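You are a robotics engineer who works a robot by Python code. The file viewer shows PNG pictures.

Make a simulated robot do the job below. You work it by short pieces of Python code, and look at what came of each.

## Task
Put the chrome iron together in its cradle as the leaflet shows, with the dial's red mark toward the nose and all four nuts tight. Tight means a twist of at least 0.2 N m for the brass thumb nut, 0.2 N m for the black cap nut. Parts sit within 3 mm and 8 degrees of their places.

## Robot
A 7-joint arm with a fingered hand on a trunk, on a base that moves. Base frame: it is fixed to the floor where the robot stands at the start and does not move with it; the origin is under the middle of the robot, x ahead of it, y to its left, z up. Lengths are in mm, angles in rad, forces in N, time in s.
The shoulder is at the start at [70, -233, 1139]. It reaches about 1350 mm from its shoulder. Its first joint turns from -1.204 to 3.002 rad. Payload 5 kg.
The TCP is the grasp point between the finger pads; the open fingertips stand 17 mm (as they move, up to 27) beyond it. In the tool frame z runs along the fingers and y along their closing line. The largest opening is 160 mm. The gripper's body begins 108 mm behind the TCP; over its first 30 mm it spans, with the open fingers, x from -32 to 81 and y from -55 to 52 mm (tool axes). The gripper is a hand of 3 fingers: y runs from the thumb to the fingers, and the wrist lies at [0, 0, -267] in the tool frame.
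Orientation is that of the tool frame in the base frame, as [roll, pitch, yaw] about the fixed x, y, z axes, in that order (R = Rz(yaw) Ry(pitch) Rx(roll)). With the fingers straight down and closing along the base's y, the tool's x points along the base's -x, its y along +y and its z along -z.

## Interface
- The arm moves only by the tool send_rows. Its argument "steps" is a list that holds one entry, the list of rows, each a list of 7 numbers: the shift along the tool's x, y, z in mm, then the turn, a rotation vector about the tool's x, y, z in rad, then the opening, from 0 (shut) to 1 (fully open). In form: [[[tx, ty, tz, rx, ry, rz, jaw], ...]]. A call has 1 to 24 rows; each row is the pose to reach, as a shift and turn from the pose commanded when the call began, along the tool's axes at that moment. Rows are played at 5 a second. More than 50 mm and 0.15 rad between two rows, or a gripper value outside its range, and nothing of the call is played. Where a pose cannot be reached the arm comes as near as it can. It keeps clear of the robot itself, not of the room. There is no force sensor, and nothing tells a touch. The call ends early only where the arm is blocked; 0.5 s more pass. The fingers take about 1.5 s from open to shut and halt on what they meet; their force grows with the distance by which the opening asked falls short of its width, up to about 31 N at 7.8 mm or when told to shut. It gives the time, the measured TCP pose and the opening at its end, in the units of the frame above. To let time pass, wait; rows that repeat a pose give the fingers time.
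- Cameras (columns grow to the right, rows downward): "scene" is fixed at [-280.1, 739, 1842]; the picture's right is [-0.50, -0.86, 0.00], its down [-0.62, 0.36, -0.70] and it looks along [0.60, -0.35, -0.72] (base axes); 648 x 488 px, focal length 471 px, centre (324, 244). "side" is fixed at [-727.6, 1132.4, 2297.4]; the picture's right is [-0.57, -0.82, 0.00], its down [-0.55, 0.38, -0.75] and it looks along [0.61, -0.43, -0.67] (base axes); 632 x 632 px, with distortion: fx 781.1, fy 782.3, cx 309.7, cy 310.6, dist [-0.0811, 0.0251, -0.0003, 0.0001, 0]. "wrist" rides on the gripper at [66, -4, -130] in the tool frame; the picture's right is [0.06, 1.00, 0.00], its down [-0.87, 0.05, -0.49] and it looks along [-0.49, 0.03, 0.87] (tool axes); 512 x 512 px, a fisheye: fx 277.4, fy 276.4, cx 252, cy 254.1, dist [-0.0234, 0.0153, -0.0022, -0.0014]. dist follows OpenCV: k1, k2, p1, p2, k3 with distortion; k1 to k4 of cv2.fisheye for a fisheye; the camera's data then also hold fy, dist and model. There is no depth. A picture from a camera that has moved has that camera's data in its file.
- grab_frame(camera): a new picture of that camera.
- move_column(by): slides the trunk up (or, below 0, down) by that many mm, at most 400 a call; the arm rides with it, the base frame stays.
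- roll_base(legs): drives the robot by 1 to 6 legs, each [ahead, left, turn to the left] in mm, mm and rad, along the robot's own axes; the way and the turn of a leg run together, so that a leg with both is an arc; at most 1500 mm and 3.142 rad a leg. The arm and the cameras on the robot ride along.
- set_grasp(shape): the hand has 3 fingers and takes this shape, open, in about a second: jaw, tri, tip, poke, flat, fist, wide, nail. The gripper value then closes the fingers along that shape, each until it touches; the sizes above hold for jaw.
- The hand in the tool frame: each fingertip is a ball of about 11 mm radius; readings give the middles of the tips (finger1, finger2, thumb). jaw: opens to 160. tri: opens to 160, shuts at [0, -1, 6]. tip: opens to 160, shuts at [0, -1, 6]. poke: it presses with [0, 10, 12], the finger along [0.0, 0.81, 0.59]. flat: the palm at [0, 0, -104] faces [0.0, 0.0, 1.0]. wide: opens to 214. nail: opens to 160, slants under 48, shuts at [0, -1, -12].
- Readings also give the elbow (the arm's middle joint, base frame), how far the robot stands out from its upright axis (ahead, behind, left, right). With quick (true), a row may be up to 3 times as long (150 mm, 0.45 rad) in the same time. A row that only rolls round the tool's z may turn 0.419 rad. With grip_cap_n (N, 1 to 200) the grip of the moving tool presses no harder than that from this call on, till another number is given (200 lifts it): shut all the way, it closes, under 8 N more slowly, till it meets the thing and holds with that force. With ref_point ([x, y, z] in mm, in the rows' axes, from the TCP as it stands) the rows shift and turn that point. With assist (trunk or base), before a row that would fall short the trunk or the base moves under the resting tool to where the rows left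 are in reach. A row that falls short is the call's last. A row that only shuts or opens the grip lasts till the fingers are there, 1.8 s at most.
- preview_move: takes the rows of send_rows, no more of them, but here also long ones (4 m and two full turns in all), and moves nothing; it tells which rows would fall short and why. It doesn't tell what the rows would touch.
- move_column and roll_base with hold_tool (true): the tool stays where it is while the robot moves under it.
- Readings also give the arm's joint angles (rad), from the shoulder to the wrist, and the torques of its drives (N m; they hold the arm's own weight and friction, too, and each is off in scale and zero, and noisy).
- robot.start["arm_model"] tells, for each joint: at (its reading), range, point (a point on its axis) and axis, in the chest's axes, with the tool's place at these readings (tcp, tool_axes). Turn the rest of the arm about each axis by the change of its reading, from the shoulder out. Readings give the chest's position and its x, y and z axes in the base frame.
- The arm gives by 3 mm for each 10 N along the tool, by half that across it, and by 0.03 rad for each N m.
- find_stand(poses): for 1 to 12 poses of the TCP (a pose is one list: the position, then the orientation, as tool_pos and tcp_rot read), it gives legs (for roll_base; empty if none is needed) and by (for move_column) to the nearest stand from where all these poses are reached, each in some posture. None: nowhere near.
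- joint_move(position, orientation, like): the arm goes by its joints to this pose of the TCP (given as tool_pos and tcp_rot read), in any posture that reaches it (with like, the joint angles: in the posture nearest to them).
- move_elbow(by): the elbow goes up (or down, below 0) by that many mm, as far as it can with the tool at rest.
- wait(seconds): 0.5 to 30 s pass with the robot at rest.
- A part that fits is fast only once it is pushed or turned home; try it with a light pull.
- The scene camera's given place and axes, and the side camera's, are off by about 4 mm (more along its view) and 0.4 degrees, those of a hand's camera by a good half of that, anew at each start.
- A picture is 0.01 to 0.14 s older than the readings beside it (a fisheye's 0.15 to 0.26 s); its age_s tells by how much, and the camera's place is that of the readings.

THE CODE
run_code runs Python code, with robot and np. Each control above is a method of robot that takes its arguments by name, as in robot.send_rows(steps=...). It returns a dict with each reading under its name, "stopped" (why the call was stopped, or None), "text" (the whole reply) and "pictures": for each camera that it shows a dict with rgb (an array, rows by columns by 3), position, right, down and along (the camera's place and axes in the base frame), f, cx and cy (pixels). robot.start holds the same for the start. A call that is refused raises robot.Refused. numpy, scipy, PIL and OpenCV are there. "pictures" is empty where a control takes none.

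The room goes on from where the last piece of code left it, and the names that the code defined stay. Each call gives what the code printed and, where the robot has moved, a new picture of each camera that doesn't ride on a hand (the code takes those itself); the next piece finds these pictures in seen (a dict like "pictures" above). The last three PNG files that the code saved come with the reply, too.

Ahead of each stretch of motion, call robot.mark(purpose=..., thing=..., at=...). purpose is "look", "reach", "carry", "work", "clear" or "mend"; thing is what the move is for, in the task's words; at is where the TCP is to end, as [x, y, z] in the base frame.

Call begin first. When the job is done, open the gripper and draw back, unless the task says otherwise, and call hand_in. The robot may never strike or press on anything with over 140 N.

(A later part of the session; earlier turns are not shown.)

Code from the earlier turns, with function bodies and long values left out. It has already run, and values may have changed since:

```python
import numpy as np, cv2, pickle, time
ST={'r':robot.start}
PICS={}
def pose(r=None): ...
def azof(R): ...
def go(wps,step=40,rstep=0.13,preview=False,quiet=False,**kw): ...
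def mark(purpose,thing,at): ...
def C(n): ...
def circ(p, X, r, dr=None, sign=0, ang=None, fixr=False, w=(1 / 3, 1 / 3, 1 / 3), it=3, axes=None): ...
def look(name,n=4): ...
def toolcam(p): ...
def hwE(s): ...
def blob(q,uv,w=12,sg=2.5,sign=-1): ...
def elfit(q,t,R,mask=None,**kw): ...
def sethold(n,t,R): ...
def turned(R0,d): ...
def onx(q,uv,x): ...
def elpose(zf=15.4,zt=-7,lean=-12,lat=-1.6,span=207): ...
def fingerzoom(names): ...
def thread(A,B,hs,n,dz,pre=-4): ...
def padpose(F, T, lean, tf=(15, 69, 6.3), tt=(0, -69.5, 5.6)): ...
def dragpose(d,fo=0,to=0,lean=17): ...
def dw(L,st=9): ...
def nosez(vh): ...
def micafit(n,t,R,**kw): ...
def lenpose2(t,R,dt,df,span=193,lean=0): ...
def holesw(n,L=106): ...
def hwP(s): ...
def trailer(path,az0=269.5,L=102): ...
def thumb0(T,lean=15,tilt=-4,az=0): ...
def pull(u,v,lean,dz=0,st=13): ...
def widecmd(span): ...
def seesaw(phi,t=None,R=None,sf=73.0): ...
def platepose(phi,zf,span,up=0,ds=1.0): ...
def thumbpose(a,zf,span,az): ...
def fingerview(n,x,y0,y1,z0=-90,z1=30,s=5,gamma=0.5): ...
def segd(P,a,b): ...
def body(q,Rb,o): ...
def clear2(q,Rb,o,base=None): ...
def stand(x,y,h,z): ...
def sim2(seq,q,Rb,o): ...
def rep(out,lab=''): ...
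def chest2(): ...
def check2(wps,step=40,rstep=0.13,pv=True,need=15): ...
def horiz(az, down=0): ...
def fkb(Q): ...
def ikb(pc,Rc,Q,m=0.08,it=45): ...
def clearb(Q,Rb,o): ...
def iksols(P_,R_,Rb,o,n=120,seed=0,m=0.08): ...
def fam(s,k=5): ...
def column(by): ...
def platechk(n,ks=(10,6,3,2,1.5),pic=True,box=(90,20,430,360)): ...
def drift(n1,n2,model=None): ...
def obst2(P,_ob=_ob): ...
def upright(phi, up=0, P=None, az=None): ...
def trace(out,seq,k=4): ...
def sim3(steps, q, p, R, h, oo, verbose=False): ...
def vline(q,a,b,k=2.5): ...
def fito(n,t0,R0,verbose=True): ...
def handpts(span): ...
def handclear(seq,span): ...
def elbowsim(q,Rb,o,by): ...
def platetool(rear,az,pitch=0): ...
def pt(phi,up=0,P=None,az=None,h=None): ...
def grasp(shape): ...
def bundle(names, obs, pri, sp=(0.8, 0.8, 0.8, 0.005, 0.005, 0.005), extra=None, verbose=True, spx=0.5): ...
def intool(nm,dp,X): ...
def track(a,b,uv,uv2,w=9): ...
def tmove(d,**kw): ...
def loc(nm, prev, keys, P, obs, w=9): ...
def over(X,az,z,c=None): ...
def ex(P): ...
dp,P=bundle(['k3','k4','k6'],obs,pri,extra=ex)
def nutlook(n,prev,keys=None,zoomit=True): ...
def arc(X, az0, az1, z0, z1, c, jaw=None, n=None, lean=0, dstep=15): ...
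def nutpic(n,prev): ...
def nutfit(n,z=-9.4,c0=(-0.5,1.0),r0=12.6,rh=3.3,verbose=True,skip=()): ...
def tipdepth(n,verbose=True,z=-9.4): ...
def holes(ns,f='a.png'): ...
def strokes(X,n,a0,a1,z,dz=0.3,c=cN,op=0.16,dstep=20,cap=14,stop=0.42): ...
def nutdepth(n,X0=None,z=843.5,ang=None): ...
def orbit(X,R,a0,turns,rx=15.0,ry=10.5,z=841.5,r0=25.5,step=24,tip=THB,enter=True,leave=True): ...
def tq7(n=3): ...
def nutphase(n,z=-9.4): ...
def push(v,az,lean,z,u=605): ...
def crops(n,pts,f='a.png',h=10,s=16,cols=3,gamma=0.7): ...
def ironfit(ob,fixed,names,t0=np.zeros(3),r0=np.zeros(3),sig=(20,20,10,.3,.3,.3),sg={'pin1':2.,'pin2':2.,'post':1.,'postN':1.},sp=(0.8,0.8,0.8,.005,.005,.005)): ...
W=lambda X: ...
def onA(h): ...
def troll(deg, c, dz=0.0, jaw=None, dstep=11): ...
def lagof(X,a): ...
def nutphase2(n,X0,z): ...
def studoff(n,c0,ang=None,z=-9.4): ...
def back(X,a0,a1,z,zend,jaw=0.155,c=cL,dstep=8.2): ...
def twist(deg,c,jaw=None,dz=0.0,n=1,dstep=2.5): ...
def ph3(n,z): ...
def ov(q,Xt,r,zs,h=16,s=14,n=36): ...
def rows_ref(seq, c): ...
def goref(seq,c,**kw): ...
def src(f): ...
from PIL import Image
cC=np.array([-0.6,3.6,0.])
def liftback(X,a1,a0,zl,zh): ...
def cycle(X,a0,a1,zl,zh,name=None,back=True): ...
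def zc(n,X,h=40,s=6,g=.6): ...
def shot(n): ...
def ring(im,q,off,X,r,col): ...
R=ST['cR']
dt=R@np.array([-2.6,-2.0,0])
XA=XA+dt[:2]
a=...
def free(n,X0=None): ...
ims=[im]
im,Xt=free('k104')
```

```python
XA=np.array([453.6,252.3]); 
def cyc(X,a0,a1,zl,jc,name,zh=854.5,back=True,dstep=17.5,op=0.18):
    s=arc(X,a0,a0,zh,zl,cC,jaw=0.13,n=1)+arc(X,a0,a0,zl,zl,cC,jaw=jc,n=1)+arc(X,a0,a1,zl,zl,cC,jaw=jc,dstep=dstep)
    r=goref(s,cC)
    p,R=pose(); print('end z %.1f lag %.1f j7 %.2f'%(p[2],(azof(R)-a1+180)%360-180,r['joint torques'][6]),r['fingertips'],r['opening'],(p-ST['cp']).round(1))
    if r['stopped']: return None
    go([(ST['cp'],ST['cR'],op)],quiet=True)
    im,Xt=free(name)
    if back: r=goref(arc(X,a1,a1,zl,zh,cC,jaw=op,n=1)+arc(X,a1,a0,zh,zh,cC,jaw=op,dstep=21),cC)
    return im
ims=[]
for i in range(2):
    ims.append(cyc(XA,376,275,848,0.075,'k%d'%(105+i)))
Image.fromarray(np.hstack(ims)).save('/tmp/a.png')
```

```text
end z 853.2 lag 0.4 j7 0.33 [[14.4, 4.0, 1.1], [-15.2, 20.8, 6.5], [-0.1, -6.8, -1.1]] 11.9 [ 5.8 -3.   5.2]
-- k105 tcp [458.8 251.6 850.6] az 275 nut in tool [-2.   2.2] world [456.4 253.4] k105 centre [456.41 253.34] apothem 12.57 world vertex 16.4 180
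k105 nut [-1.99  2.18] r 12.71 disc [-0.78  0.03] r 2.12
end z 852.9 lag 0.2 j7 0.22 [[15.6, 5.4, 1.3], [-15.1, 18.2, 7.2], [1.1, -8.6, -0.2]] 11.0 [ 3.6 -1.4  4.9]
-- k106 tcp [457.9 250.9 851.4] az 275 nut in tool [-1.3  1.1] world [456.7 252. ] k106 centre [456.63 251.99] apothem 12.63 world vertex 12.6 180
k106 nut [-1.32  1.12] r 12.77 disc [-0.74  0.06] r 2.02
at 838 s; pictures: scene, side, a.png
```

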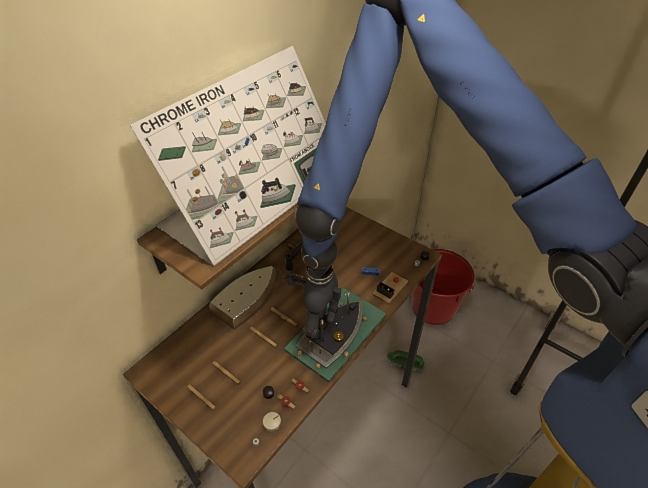

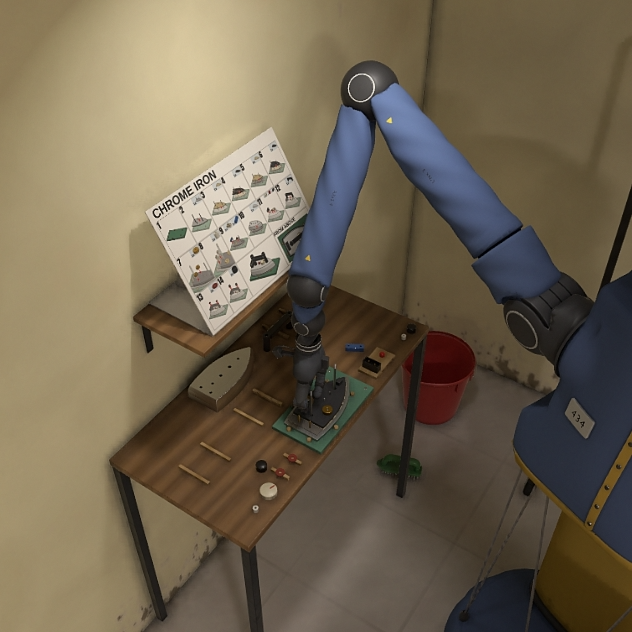

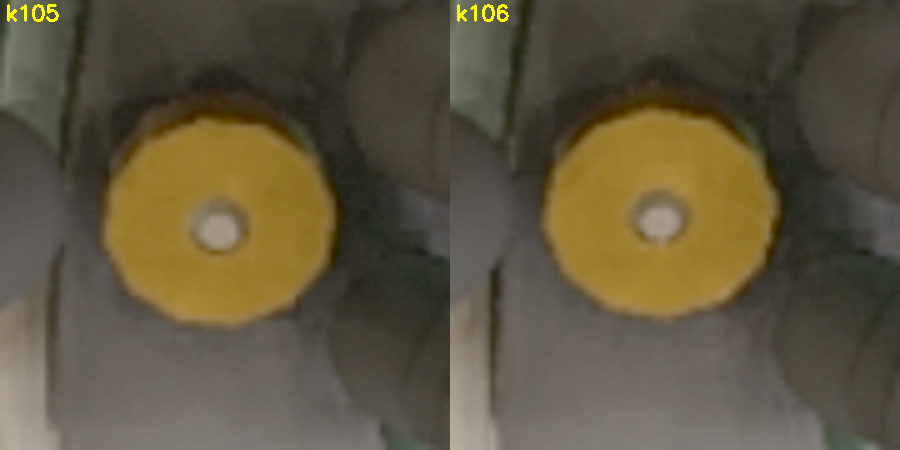

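```python
XA=np.array([454.6,251.6])
def cyc2(X,a0,a1,zl,name,zh=863,back=True,dstep=17.5,op=0.17,jc=0.08,pre=None):
    s=(pre or [])+arc(X,a0,a0,zh,zl,cC,jaw=jc,n=2)+arc(X,a0,a1,zl,zl,cC,jaw=jc,dstep=dstep)
    r=goref(s,cC)
    p,R=pose(); print('end z %.1f lag %.1f j7 %.2f'%(p[2],(azof(R)-a1+180)%360-180,r['joint torques'][6]),r['fingertips'],r['opening'],(p-ST['cp']).round(1))
    if r['stopped']: return None
    go([(ST['cp'],ST['cR'],op)],quiet=True)
    im,Xt=free(name)
    if back:
        am=a1+0.4*(a0-a1)
        r=goref(arc(X,a1,a1,zl,856,cC,jaw=op,n=1)+arc(X,a1,am,856,zh+1,cC,jaw=op,dstep=21)+arc(X,am,a0,zh+1,zh,cC,jaw=jc,dstep=21),cC)
    return im
r=goref(arc(XA,376,376,854.5,863,cC,jaw=0.18,n=1)+arc(XA,376,376,863,863,cC,jaw=0.08,n=1),cC,grip_cap_n=40)
ims=[]
for i in range(4):
    ims.append(cyc2(XA,376,275,846,'k%d'%(107+i)))
    if ims[-1] is None: break
Image.fromarray(np.vstack([np.hstack(ims[:2]),np.hstack(ims[2:])])).save('/tmp/a.png')
```

```text
end z 848.3 lag -0.3 j7 0.01 [[15.0, 8.6, 4.1], [-14.4, 17.1, 6.4], [0.3, -12.9, 1.5]] 14.3 [ 4.6 -1.   2.3]
-- k107 tcp [460.2 250.1 849.7] az 275 nut in tool [-2.5  3.4] world [456.5 252.3] k107 centre [456.51 252.26] apothem 12.46 world vertex 3.1 180
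k107 nut [-2.53  3.36] r 12.61 disc [-0.64  0.11] r 2.10
Traceback (most recent call last):
  File "code356", line 16, in <module>
    ims.append(cyc2(XA,376,275,846,'k%d'%(107+i)))
               ~~~~^^^^^^^^^^^^^^^^^^^^^^^^^^^^^^
  File "code356", line 11, in cyc2
    r=goref(arc(X,a1,a1,zl,856,cC,jaw=op,n=1)+arc(X,a1,am,856,zh+1,cC,jaw=op,dstep=21)+arc(X,am,a0,zh+1,zh,cC,jaw=jc,dstep=21),cC)
  File "code325", line 9, in goref
    r=robot.send_rows(steps=[rows_ref(seq,c)],ref_point=[float(x) for x in c],**kw); ST['cp'],ST['cR'],ST['jaw']=seq[-1]; upd(r,True)
Refused: row 2 steps farther than a row can; nothing moved
at 844 s; pictures: scene, side
```

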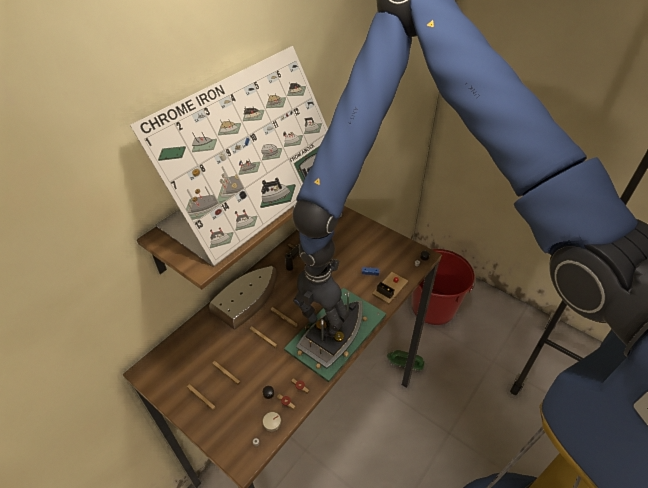

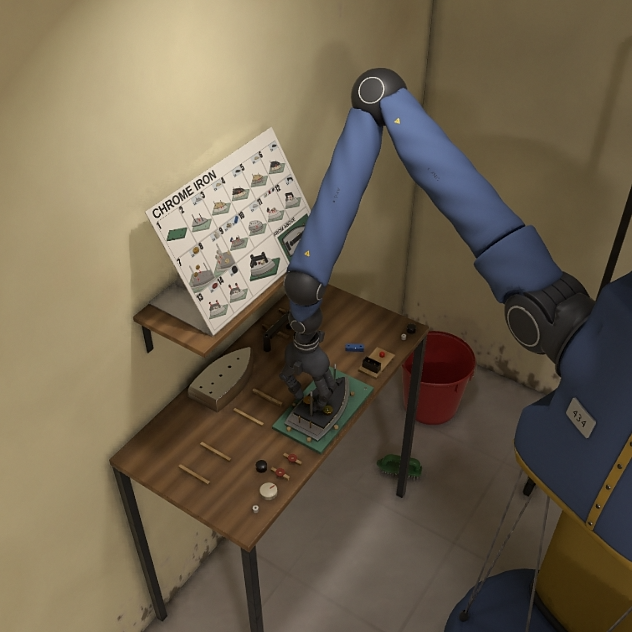

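```python
def ret(X,a1,a0,zl,zh=863,op=0.17,jc=0.08):
    am=a1+0.4*(a0-a1)
    return arc(X,a1,a1,zl,zh,cC,jaw=op,n=1)+arc(X,a1,am,zh,zh,cC,jaw=op,dstep=21)+arc(X,am,a0,zh,zh,cC,jaw=jc,dstep=21)
def cyc2(X,a0,a1,zl,name,zh=863,dstep=17.5,op=0.17,jc=0.08):
    a=azof(ST['cR']); a=a1+(a-a1+180)%360-180
    r=goref(ret(X,a,a0,ST['cp'][2],zh,op,jc),cC)
    if r['stopped']: return None
    s=arc(X,a0,a0,zh,zl,cC,jaw=jc,n=2)+arc(X,a0,a1,zl,zl,cC,jaw=jc,dstep=dstep)
    r=goref(s,cC)
    p,R=pose(); print('end z %.1f lag %.1f j7 %.2f'%(p[2],(azof(R)-a1+180)%360-180,r['joint torques'][6]),r['fingertips'],r['opening'],(p-ST['cp']).round(1))
    if r['stopped']: return None
    go([(ST['cp'],ST['cR'],op)],quiet=True)
    im,Xt=free(name)
    return im
XA=np.array([454.3,252.0])
ims=[]
for i in range(4):
    ims.append(cyc2(XA,376,275,846,'k%d'%(108+i)))
    if ims[-1] is None: break
Image.fromarray(np.vstack([np.hstack(ims[:2]),np.hstack(ims[2:])])).save('/tmp/a.png')
```

```text
end z 849.0 lag 0.0 j7 0.09 [[15.4, 11.0, 5.0], [-14.5, 16.2, 4.1], [-0.4, -17.6, 4.3]] 13.3 [ 2.6 -1.5  3. ]
-- k108 tcp [458.7 249.7 851. ] az 275 nut in tool [-2.4  1.9] world [456.6 251.8] k108 centre [456.54 251.81] apothem 12.61 world vertex 3.3 180
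k108 nut [-2.36  1.91] r 12.77 disc [-0.67  0.22] r 2.20
end z 848.7 lag -0.3 j7 0.19 [[14.9, 12.3, 4.2], [-14.2, 16.3, 5.2], [-0.6, -16.2, 4.0]] 14.0 [3.6 0.5 2.7]
-- k109 tcp [458.4 251.5 849.7] az 275 nut in tool [-1.   1.8] world [456.4 252.3] k109 centre [456.41 252.3 ] apothem 12.52 world vertex 28.9 180
k109 nut [-1.04  1.75] r 12.66 disc [-0.61  0.05] r 2.09
end z 849.2 lag -0.3 j7 -0.03 [[14.5, 9.1, 4.4], [-14.5, 15.7, 4.6], [-0.5, -16.1, 2.8]] 13.5 [3.7 0.5 3.2]
-- k110 tcp [459.3 250.  850.4] az 275 nut in tool [-1.7  2.5] world [456.6 251.4] k110 centre [456.56 251.39] apothem 12.55 world vertex 0.8 180
k110 nut [-1.7   2.51] r 12.69 disc [-0.76  0.09] r 2.10
end z 849.5 lag 0.0 j7 -0.22 [[15.6, 7.9, 2.3], [-15.4, 16.5, 4.5], [-0.3, -13.1, 0.8]] 14.3 [ 4.7 -0.5  3.5]
-- k111 tcp [458.3 251.6 850.7] az 275 nut in tool [-2.3  2.2] world [455.8 253.6] k111 centre [455.74 253.58] apothem 12.60 world vertex 4.9 180
k111 nut [-2.3   2.23] r 12.73 disc [-0.62  0.05] r 2.14
at 866 s; pictures: scene, side, a.png
```

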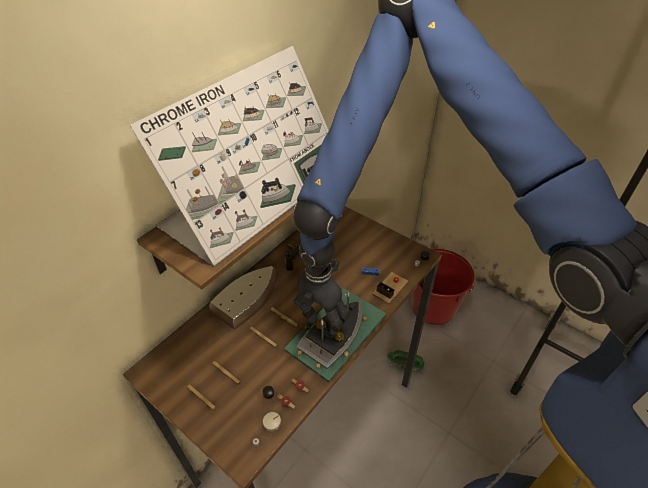

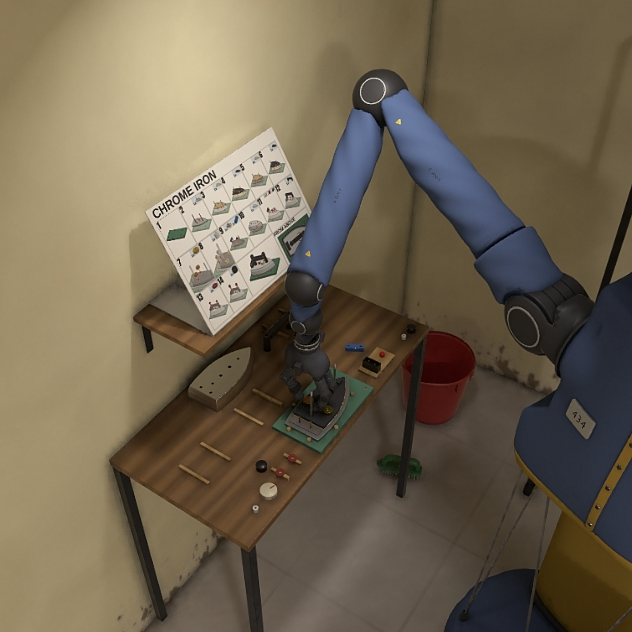

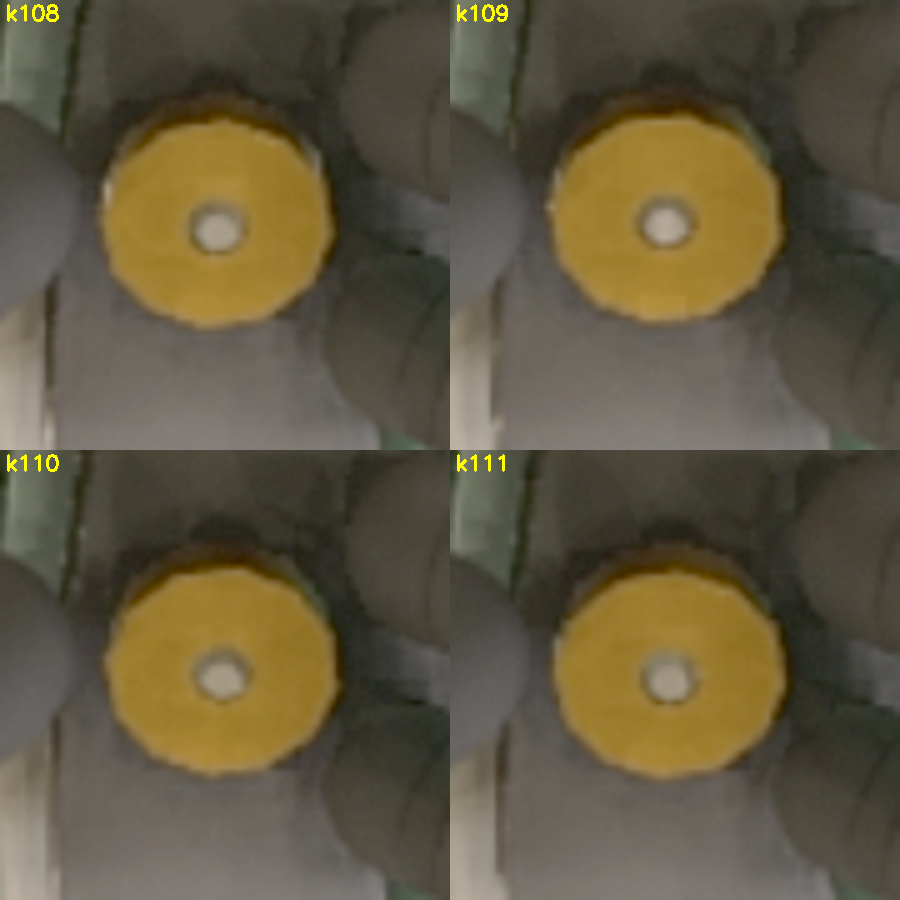

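```python
XA=np.array([454.6,251.8])
r=goref(ret(XA,275,310,846),cC)
im0,Xt=free('k112')
r=goref(arc(XA,310,310,863,846.5,cC,jaw=0.08,n=2),cC)
ims=[im0,shot('k113')]
a=310
for i,b in enumerate([302,294,286]):
    r=goref(arc(XA,a,b,846.5,846.5,cC,jaw=0.08,dstep=8),cC); a=b; print('j7 at end',r['joint torques'][6])
    ims.append(shot('k%d'%(114+i)))
go([(ST['cp'],ST['cR'],0.17)],quiet=True)
im,Xt=free('k117'); ims.append(im)
Image.fromarray(np.vstack([np.hstack(ims[:3]),np.hstack(ims[3:])])).save('/tmp/a.png')
```

```text
-- k112 tcp [459.3 251.7 863.2] az 310 nut in tool [-2.9  2.2] world [455.9 252.3] k112 centre [455.85 252.22] apothem 12.50 world vertex 4.9 87
k112 nut [-2.87  2.18] r 12.66 disc [0.26 0.14] r 3.07
-- k113 [458.6 253.6 850.4] j7 0.21 [[14.8, 10.5, 4.0], [-15.3, 14.2, 4.9], [0.2, -13.2, 1.7]] 12.9
[-1.45  3.91  9.1 ] 12.415408665020744
k113 az 309.9 centre [-0.33  2.99] apothem 13.15 vertex in tool 8.9 world 1.0 res 0.25 50
j7 at end 0.32
-- k114 [458.7 253.6 850.4] j7 0.06 [[14.8, 13.4, 5.3], [-15.2, 14.7, 4.6], [-0.5, -14.6, 2.5]] 13.5
[-0.73  4.66  9.1 ] 12.523419038257028
k114 az 302.0 centre [-0.73  4.69] apothem 12.44 vertex in tool 19.4 world 12.6 res 0.06 64
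j7 at end 0.25
-- k115 [459.9 251.7 851.1] j7 0.09 [[14.5, 12.3, 4.8], [-14.6, 16.7, 6.0], [-0.8, -15.2, 3.8]] 13.3
[-2.35  4.71  9.8 ] 12.551099128801596
k115 az 294.0 centre [-2.35  4.76] apothem 12.47 vertex in tool 11.7 world 12.3 res 0.09 62
j7 at end -0.17
-- k116 [460.4 251.8 848.3] j7 -0.06 [[15.5, 10.6, 4.2], [-14.6, 15.8, 4.7], [0.3, -16.8, 4.4]] 12.5
[-1.75  4.76  7.  ] 12.441395815452115
k116 az 285.6 centre [-1.74  4.86] apothem 12.36 vertex in tool 15.1 world 0.6 res 0.06 69
-- k117 tcp [458.4 251.6 850.3] az 286 nut in tool [0.1 2. ] world [456.5 250.9] k117 centre [456.47 250.83] apothem 12.56 world vertex 13.2 180
k117 nut [0.08 1.99] r 12.70 disc [-0.61  0.02] r 2.07
at 876 s; pictures: scene, side, a.png
```

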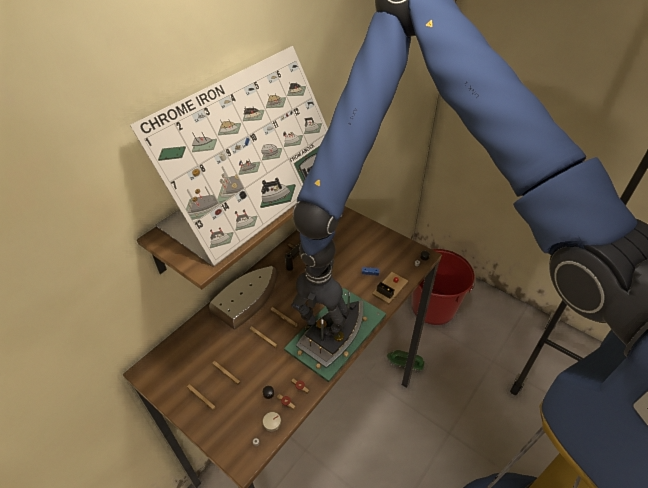

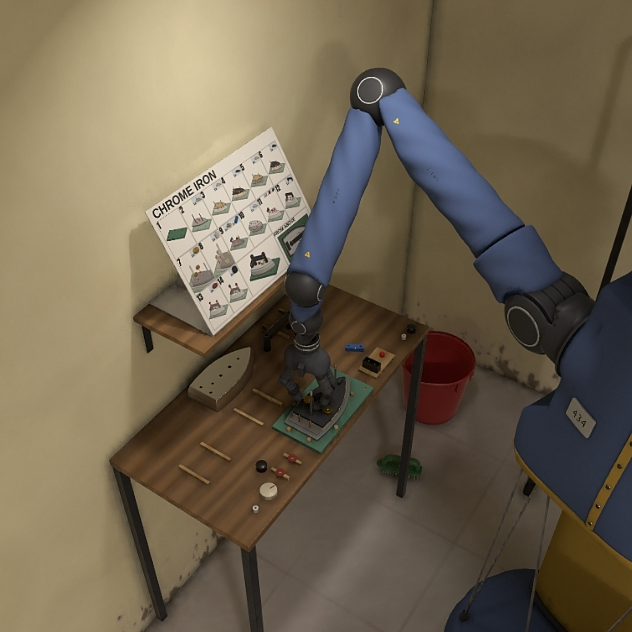

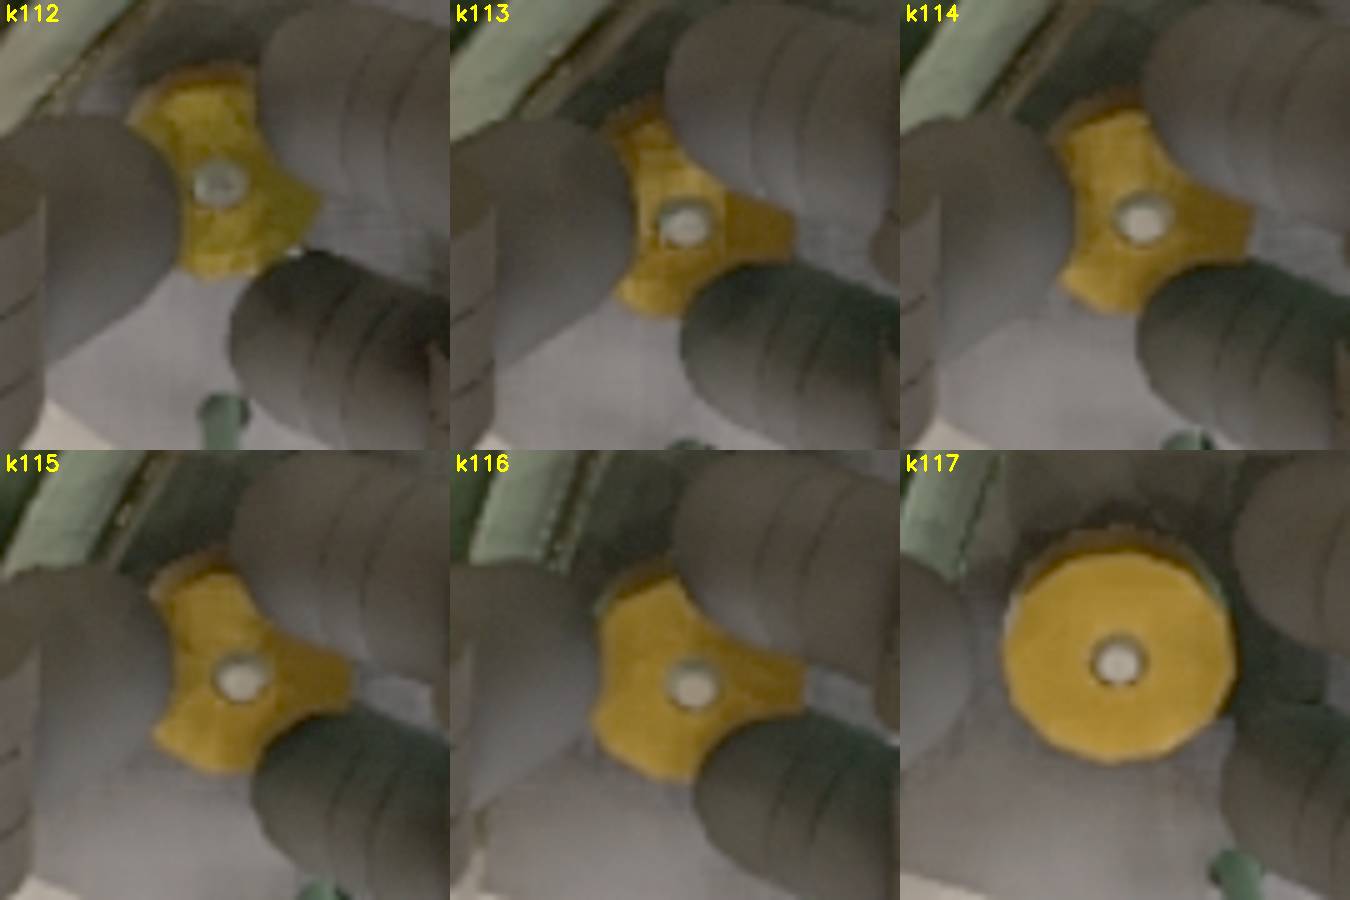

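```python
def tp(n):
    q=C(n); qt=toolcam(PICS[n]); Rc=np.c_[q['right'],q['down'],q['along']]; Rt=np.c_[qt['right'],qt['down'],qt['along']]; R=Rc@Rt.T; return q['position']-R@qt['position'],R
ims=[]
ns=['k%d'%i for i in list(range(4,24))+list(range(28,44))]
for n in ns:
    nm='B' if int(n[1:])<24 else 'A'
    p,R=tp(n)
    im=zc(n,np.r_[P[nm][:2],843],h=40,s=3)[0]
    cv2.putText(im,'%s az%.0f z%.1f'%(n,azof(R),p[2]),(3,15),0,0.5,(255,255,0),1); ims.append(im)
Image.fromarray(np.vstack([np.hstack(ims[i:i+6]) for i in range(0,36,6)])).save('/tmp/b.png')
```

```text
at 876 s; pictures: b.png
```

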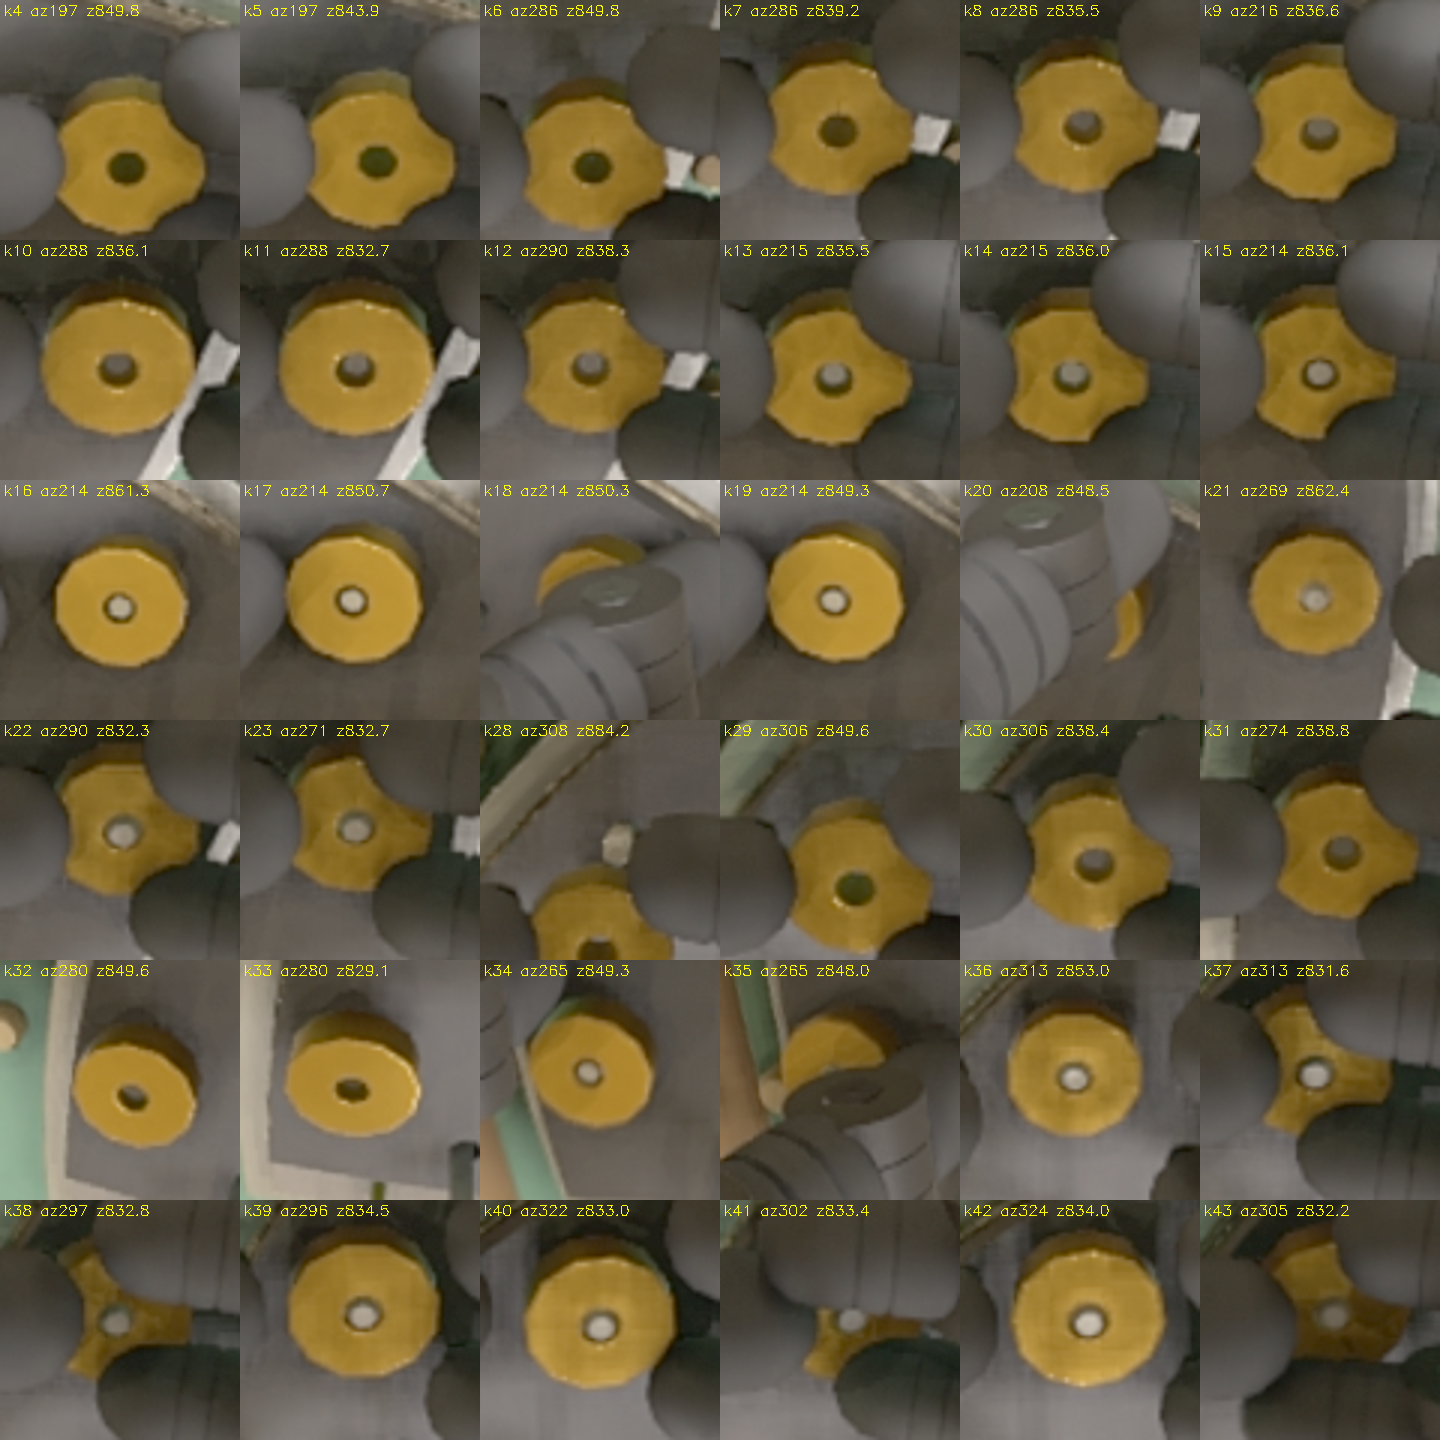

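```python
r=goref(arc(XA,286,286,846.5,866,cC,jaw=0.17,n=1)+arc(XA,286,372,866,866,cC,jaw=0.17,dstep=21.5),cC)
print(r['fingertips'],r['opening'])
go([(ST['cp'],ST['cR'],0.09)],quiet=True); r=ST['r']
print(r['fingertips'],r['opening'])
look('k118'); r=ST['r']; print(r['fingertips'],r['opening'],pose()[0])
im0,Xt=free('k118')
Image.fromarray(im0).save('/tmp/a.png')
```

```text
[[14.3, 25.7, 6.2], [-15.1, 24.3, 6.6], [0.1, -24.6, 4.6]] 27.4
[[15.3, 18.4, 5.9], [-15.3, 17.2, 5.9], [0.1, -17.8, 4.9]] 13.6
[[15.1, 18.1, 7.1], [-15.4, 18.1, 5.9], [0.0, -19.5, 5.1]] 14.0 [457.44 255.47 865.7 ]
-- k118 tcp [457.5 255.4 865.7] az 12 nut in tool [-0.4  4.2] world [458.1 251. ] k118 centre [458.2  250.93] apothem 12.37 world vertex 12.5 142
k118 nut [-0.43  4.16] r 12.45 disc [-0.61  0.27] r 2.16
at 882 s; pictures: scene, side, a.png
```

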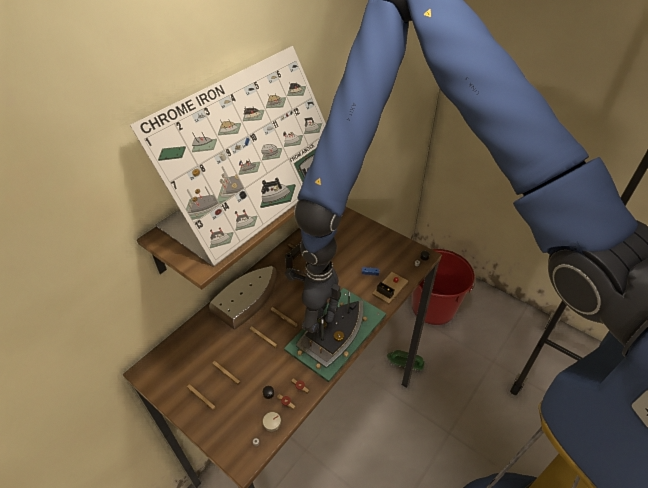

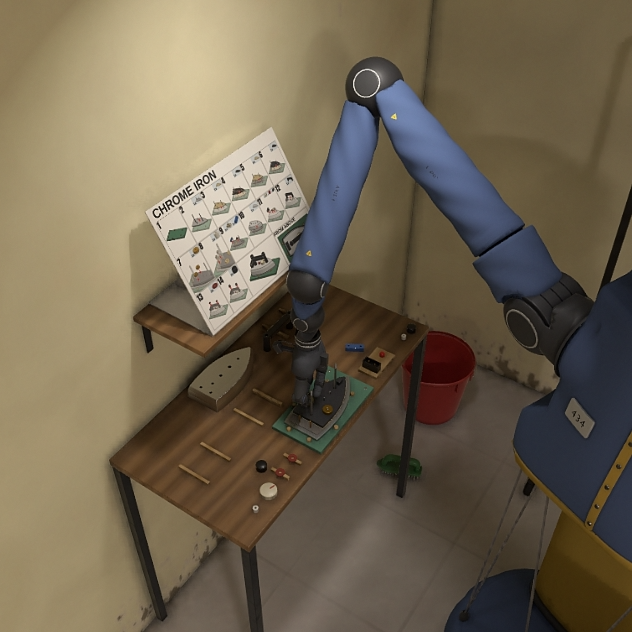

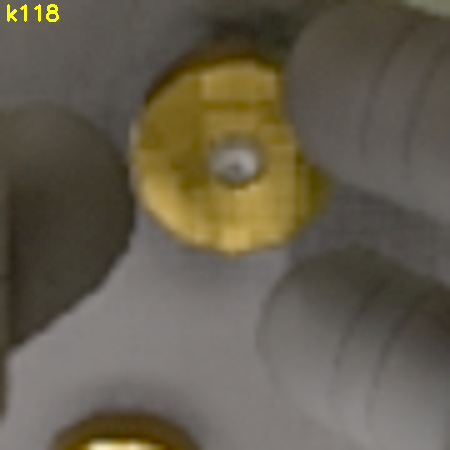

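```python
XA=np.array([455.3,251.0])
r=goref(arc(XA,372,372,866,847,cC,jaw=0.09,n=2),cC)
ims=[shot('k119')]
a=372
for i,b in enumerate([362,352,342,332,322,312,302]):
    r=goref(arc(XA,a,b,847,847,cC,jaw=0.09,dstep=10),cC); a=b; print('j7 at end',r['joint torques'][6])
    ims.append(shot('k%d'%(120+i)))
Image.fromarray(np.vstack([np.hstack(ims[:4]),np.hstack(ims[4:])])).save('/tmp/a.png')
```

```text
-- k119 [456.6 255.2 851.5] j7 0.2 [[15.0, 18.4, 5.7], [-16.0, 17.2, 5.5], [0.3, -19.1, 4.2]] 16.2
[-1.15  3.78 10.2 ] 12.595208518659911
k119 az 11.9 centre [-1.15  3.75] apothem 12.45 vertex in tool 4.5 world 7.4 res 0.08 99
j7 at end 0.14
-- k120 [457.4 253.9 850.8] j7 0.0 [[15.0, 18.4, 5.7], [-16.0, 17.2, 5.5], [0.6, -18.8, 3.6]] 16.0
[-0.59  3.64  9.5 ] 12.533970099476754
k120 az 1.8 centre [-0.6   3.62] apothem 12.38 vertex in tool 5.0 world 26.8 res 0.06 99
j7 at end 0.13
-- k121 [457.5 253.9 851. ] j7 0.19 [[15.0, 18.4, 5.7], [-15.0, 17.6, 6.1], [0.6, -18.7, 5.0]] 16.0
[-0.93  3.41  9.7 ] 12.57504580472
k121 az 351.9 centre [-0.95  3.35] apothem 12.42 vertex in tool 3.0 world 18.9 res 0.06 101
j7 at end 0.13
-- k122 [458.7 254.6 850.6] j7 0.23 [[15.5, 12.8, 5.0], [-14.7, 17.0, 4.5], [-0.1, -15.8, 3.0]] 15.1
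[-1.63  4.38  9.3 ] 12.59119288042408
k122 az 342.2 centre [-1.63  4.28] apothem 12.43 vertex in tool 0.8 world 11.4 res 0.07 79
j7 at end -0.37
-- k123 [460.3 252.9 850.1] j7 -0.22 [[15.0, 14.2, 5.1], [-15.3, 17.2, 5.1], [0.3, -16.8, 2.7]] 16.5
[-3.58  2.77  8.8 ] 12.438036629231306
k123 az 331.4 centre [-3.55  2.82] apothem 12.33 vertex in tool 15.0 world 16.4 res 0.10 91
j7 at end 0.17
-- k124 [460.9 254.4 851. ] j7 0.27 [[15.0, 14.2, 5.1], [-14.9, 19.0, 5.7], [-0.3, -17.8, 4.4]] 14.8
[-3.64  5.6   9.7 ] 12.663453173913545
k124 az 322.1 centre [-3.64  5.68] apothem 12.58 vertex in tool 14.8 world 7.3 res 0.07 74
j7 at end -0.06
-- k125 [463.3 254.5 849.8] j7 -0.32 [[15.8, 8.9, 3.7], [-15.1, 17.3, 5.2], [0.4, -12.9, 1.5]] 14.1
[-2.45  2.18  8.5 ] 10.132920927343312
k125 az 311.2 centre [-2.37  2.21] apothem 9.92 vertex in tool 16.0 world 25.2 res 0.17 37
j7 at end 0.22
-- k126 [461.6 251.4 849.4] j7 0.17 [[15.4, 13.8, 5.0], [-15.1, 16.4, 3.6], [-0.5, -17.4, 3.5]] 16.1
[-1.55  4.    8.1 ] 12.62729994219385
k126 az 302.1 centre [-1.53  4.02] apothem 12.52 vertex in tool 5.5 world 26.6 res 0.07 78
at 896 s; pictures: scene, side, a.png
```

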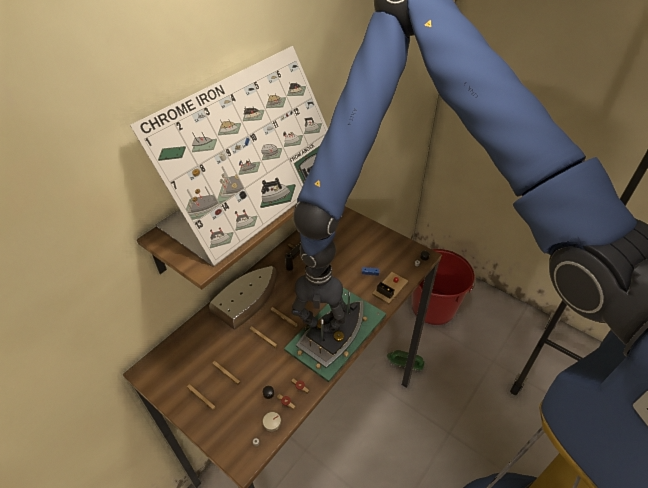

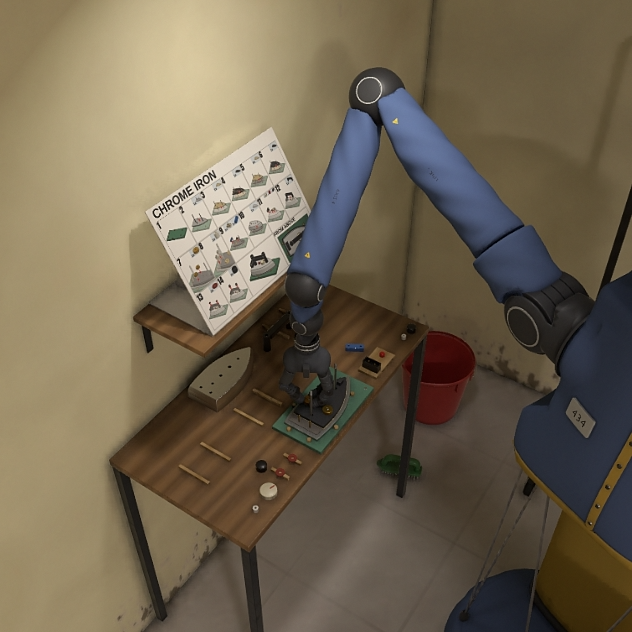

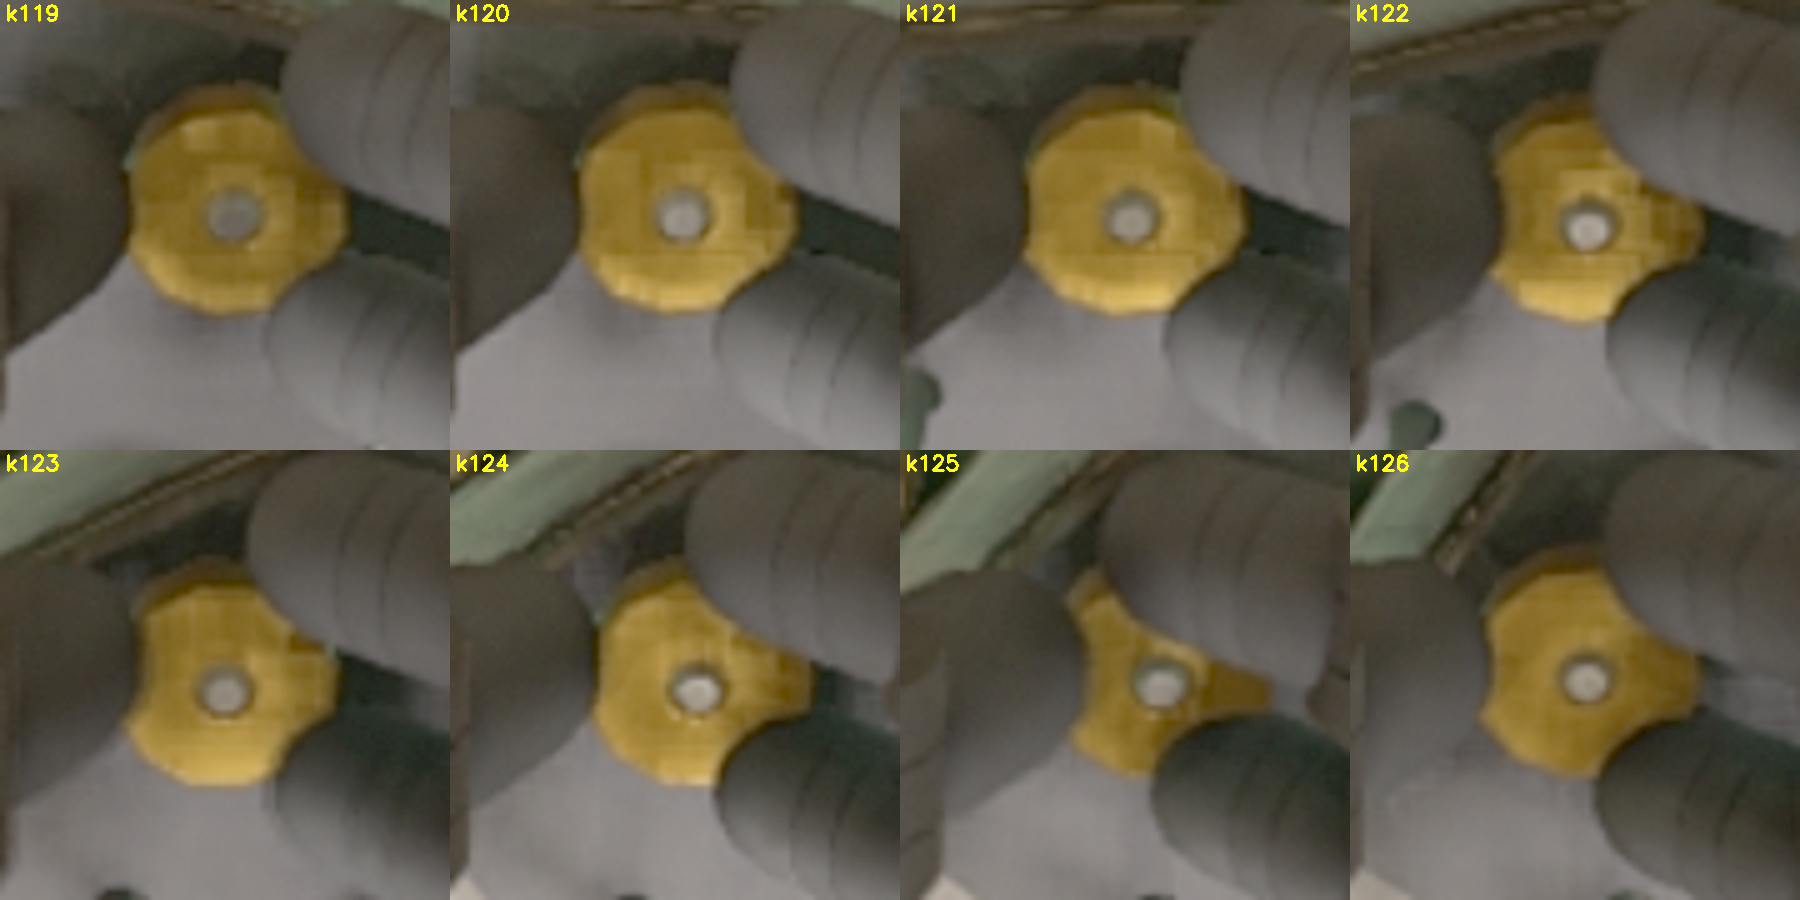

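```python
go([(ST['cp'],ST['cR'],0.17)],quiet=True)
im,Xt=free('k127')
mark('mend','brass thumb nut (far): light pull',[455,252,832])
p,R=over(np.r_[XA,0],300,950,np.array([-0.4,1.2,0]))
p0=ST['cp'].copy(); p0[2]=870
go([(p0,ST['cR'],0.17,12),(p,R,0.17,40)],quiet=True)
grasp('nail')
print(ST['r']['fingertips'],pose()[0],ST['cp'])
p1=p.copy(); p1[2]=940
go([(p1,R,0.235)],quiet=True)
go([(p1,R,0.235)],quiet=True) if ST['r']['opening']>45 else None
print(ST['r']['fingertips'],ST['r']['opening'])
p2=p.copy(); p2[2]=848
go([(p2,R,0.235,25)],quiet=True)
look('k128'); pp,RR=pose(); qt=toolcam(PICS['k128'])
Xt,r,e=circ(qt,[-0.4,1.2,pp[2]-841.5],12.5,dr=5,sign=-1,w=(.6,.4,-1),it=5); print(pp,Xt,r)
Image.fromarray(PICS['k128']['rgb'][100:400,100:400]).resize((900,900),Image.LANCZOS).save('/tmp/a.png')
```

```text
-- k127 tcp [459.4 249.4 850.6] az 302 nut in tool [-3.2  1.3] world [456.4 251.3] k127 centre [456.42 251.27] apothem 12.57 world vertex 27.0 180
k127 nut [-3.24  1.29] r 12.70 disc [-0.75  0.16] r 2.04
[[15.4, 87.9, 7.2], [-15.2, 87.7, 7.3], [-0.5, -88.9, 5.9]] 158.6
[[15.4, 87.9, 7.2], [-15.2, 87.7, 7.3], [-0.5, -88.9, 5.9]] [456.88 250.43 950.6 ] [456.54 251.25 950.  ]
[[15.4, 41.4, 0.6], [-15.0, 40.7, 0.3], [-0.4, -55.2, 5.7]] 76.9
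[459.57 247.13 847.5 ] [-4.32 -0.83  6.  ] 12.568077893280767
at 904 s; pictures: scene, side, a.png
```

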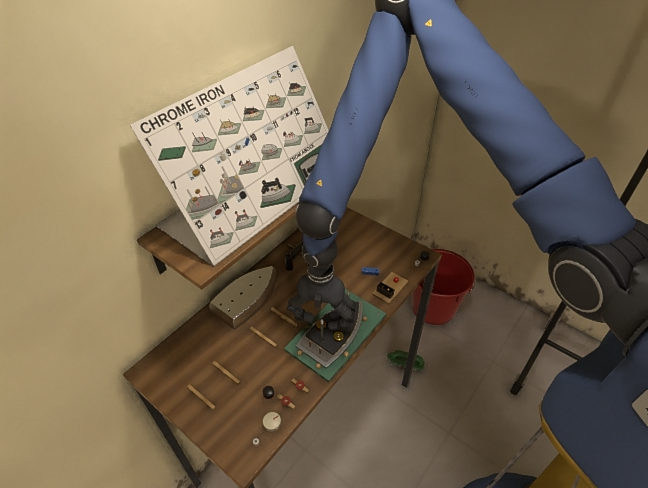

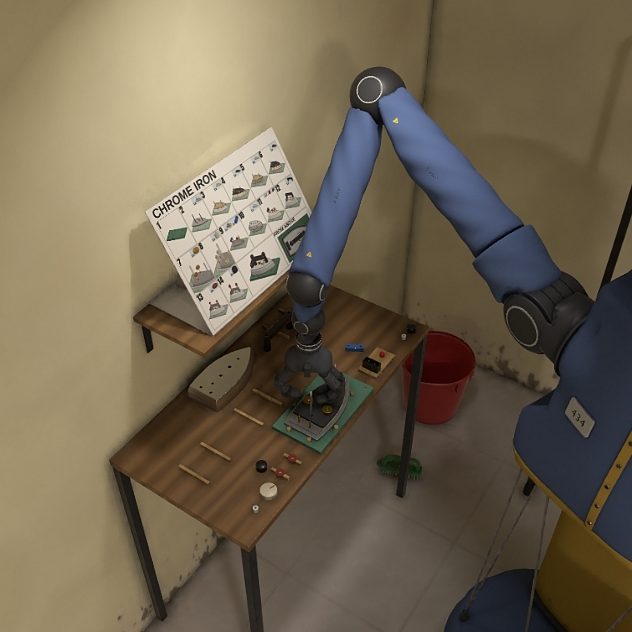

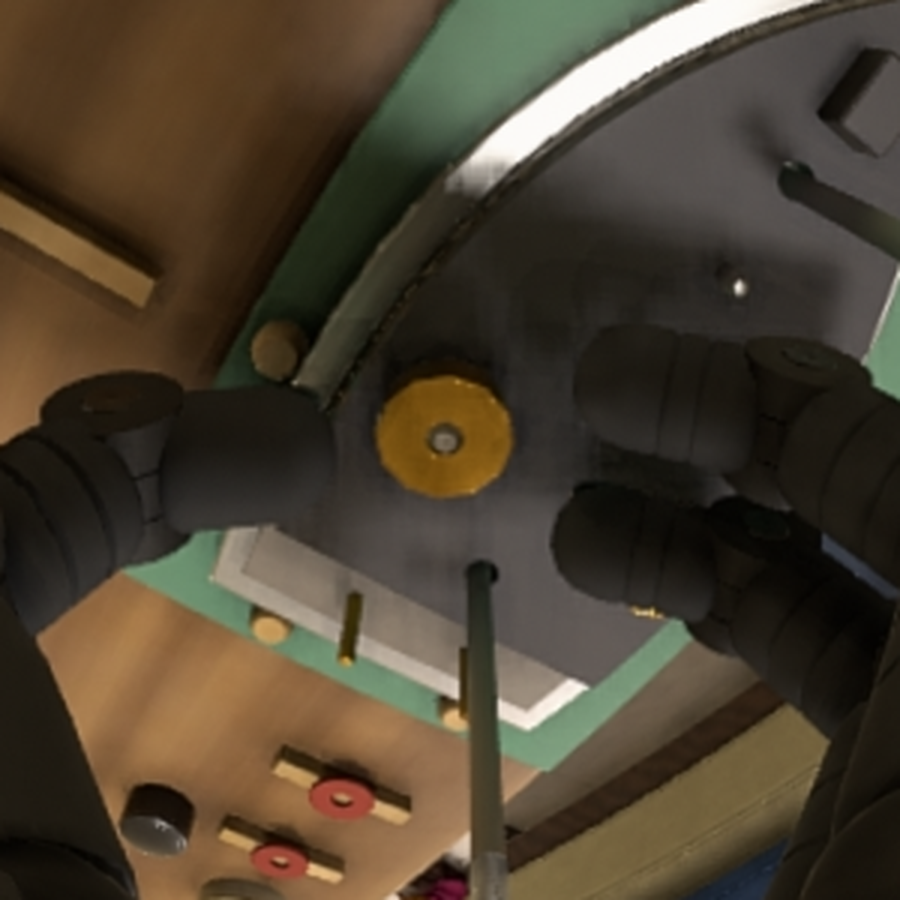

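```python
cN=np.array([-0.4,1.2,0]); XN=np.array([454.6,251.6])
pa,Ra=over(np.r_[XN,0],300,895,cN); pb,Rb=over(np.r_[XN,0],378,897,cN); pc,Rc_=over(np.r_[XN,0],378,846,cN)
go([(pa,Ra,0.235,25)],quiet=True)
goref(arc(XN,300,378,895,895,cN,jaw=0.235,dstep=20),cN)
go([(pc,Rc_,0.235,20)],quiet=True)
look('k129'); pp,RR=pose(); qt=toolcam(PICS['k129'])
Xt,r,e=circ(qt,[-0.4,1.2,pp[2]-841.5],12.5,dr=5,sign=-1,w=(.6,.4,-1),it=5); print(pp,ST['cp'],Xt,r,ST['r']['fingertips'])
Image.fromarray(PICS['k129']['rgb'][100:400,100:400]).resize((900,900),Image.LANCZOS).save('/tmp/a.png')
```

```text
[456.57 251.3  845.7 ] [454.61 252.86 846.  ] [0.77 0.2  4.2 ] 12.534595893684383 [[15.0, 29.3, -11.7], [-14.5, 29.1, -12.3], [0.5, -31.0, -13.5]]
at 908 s; pictures: scene, side, a.png
```

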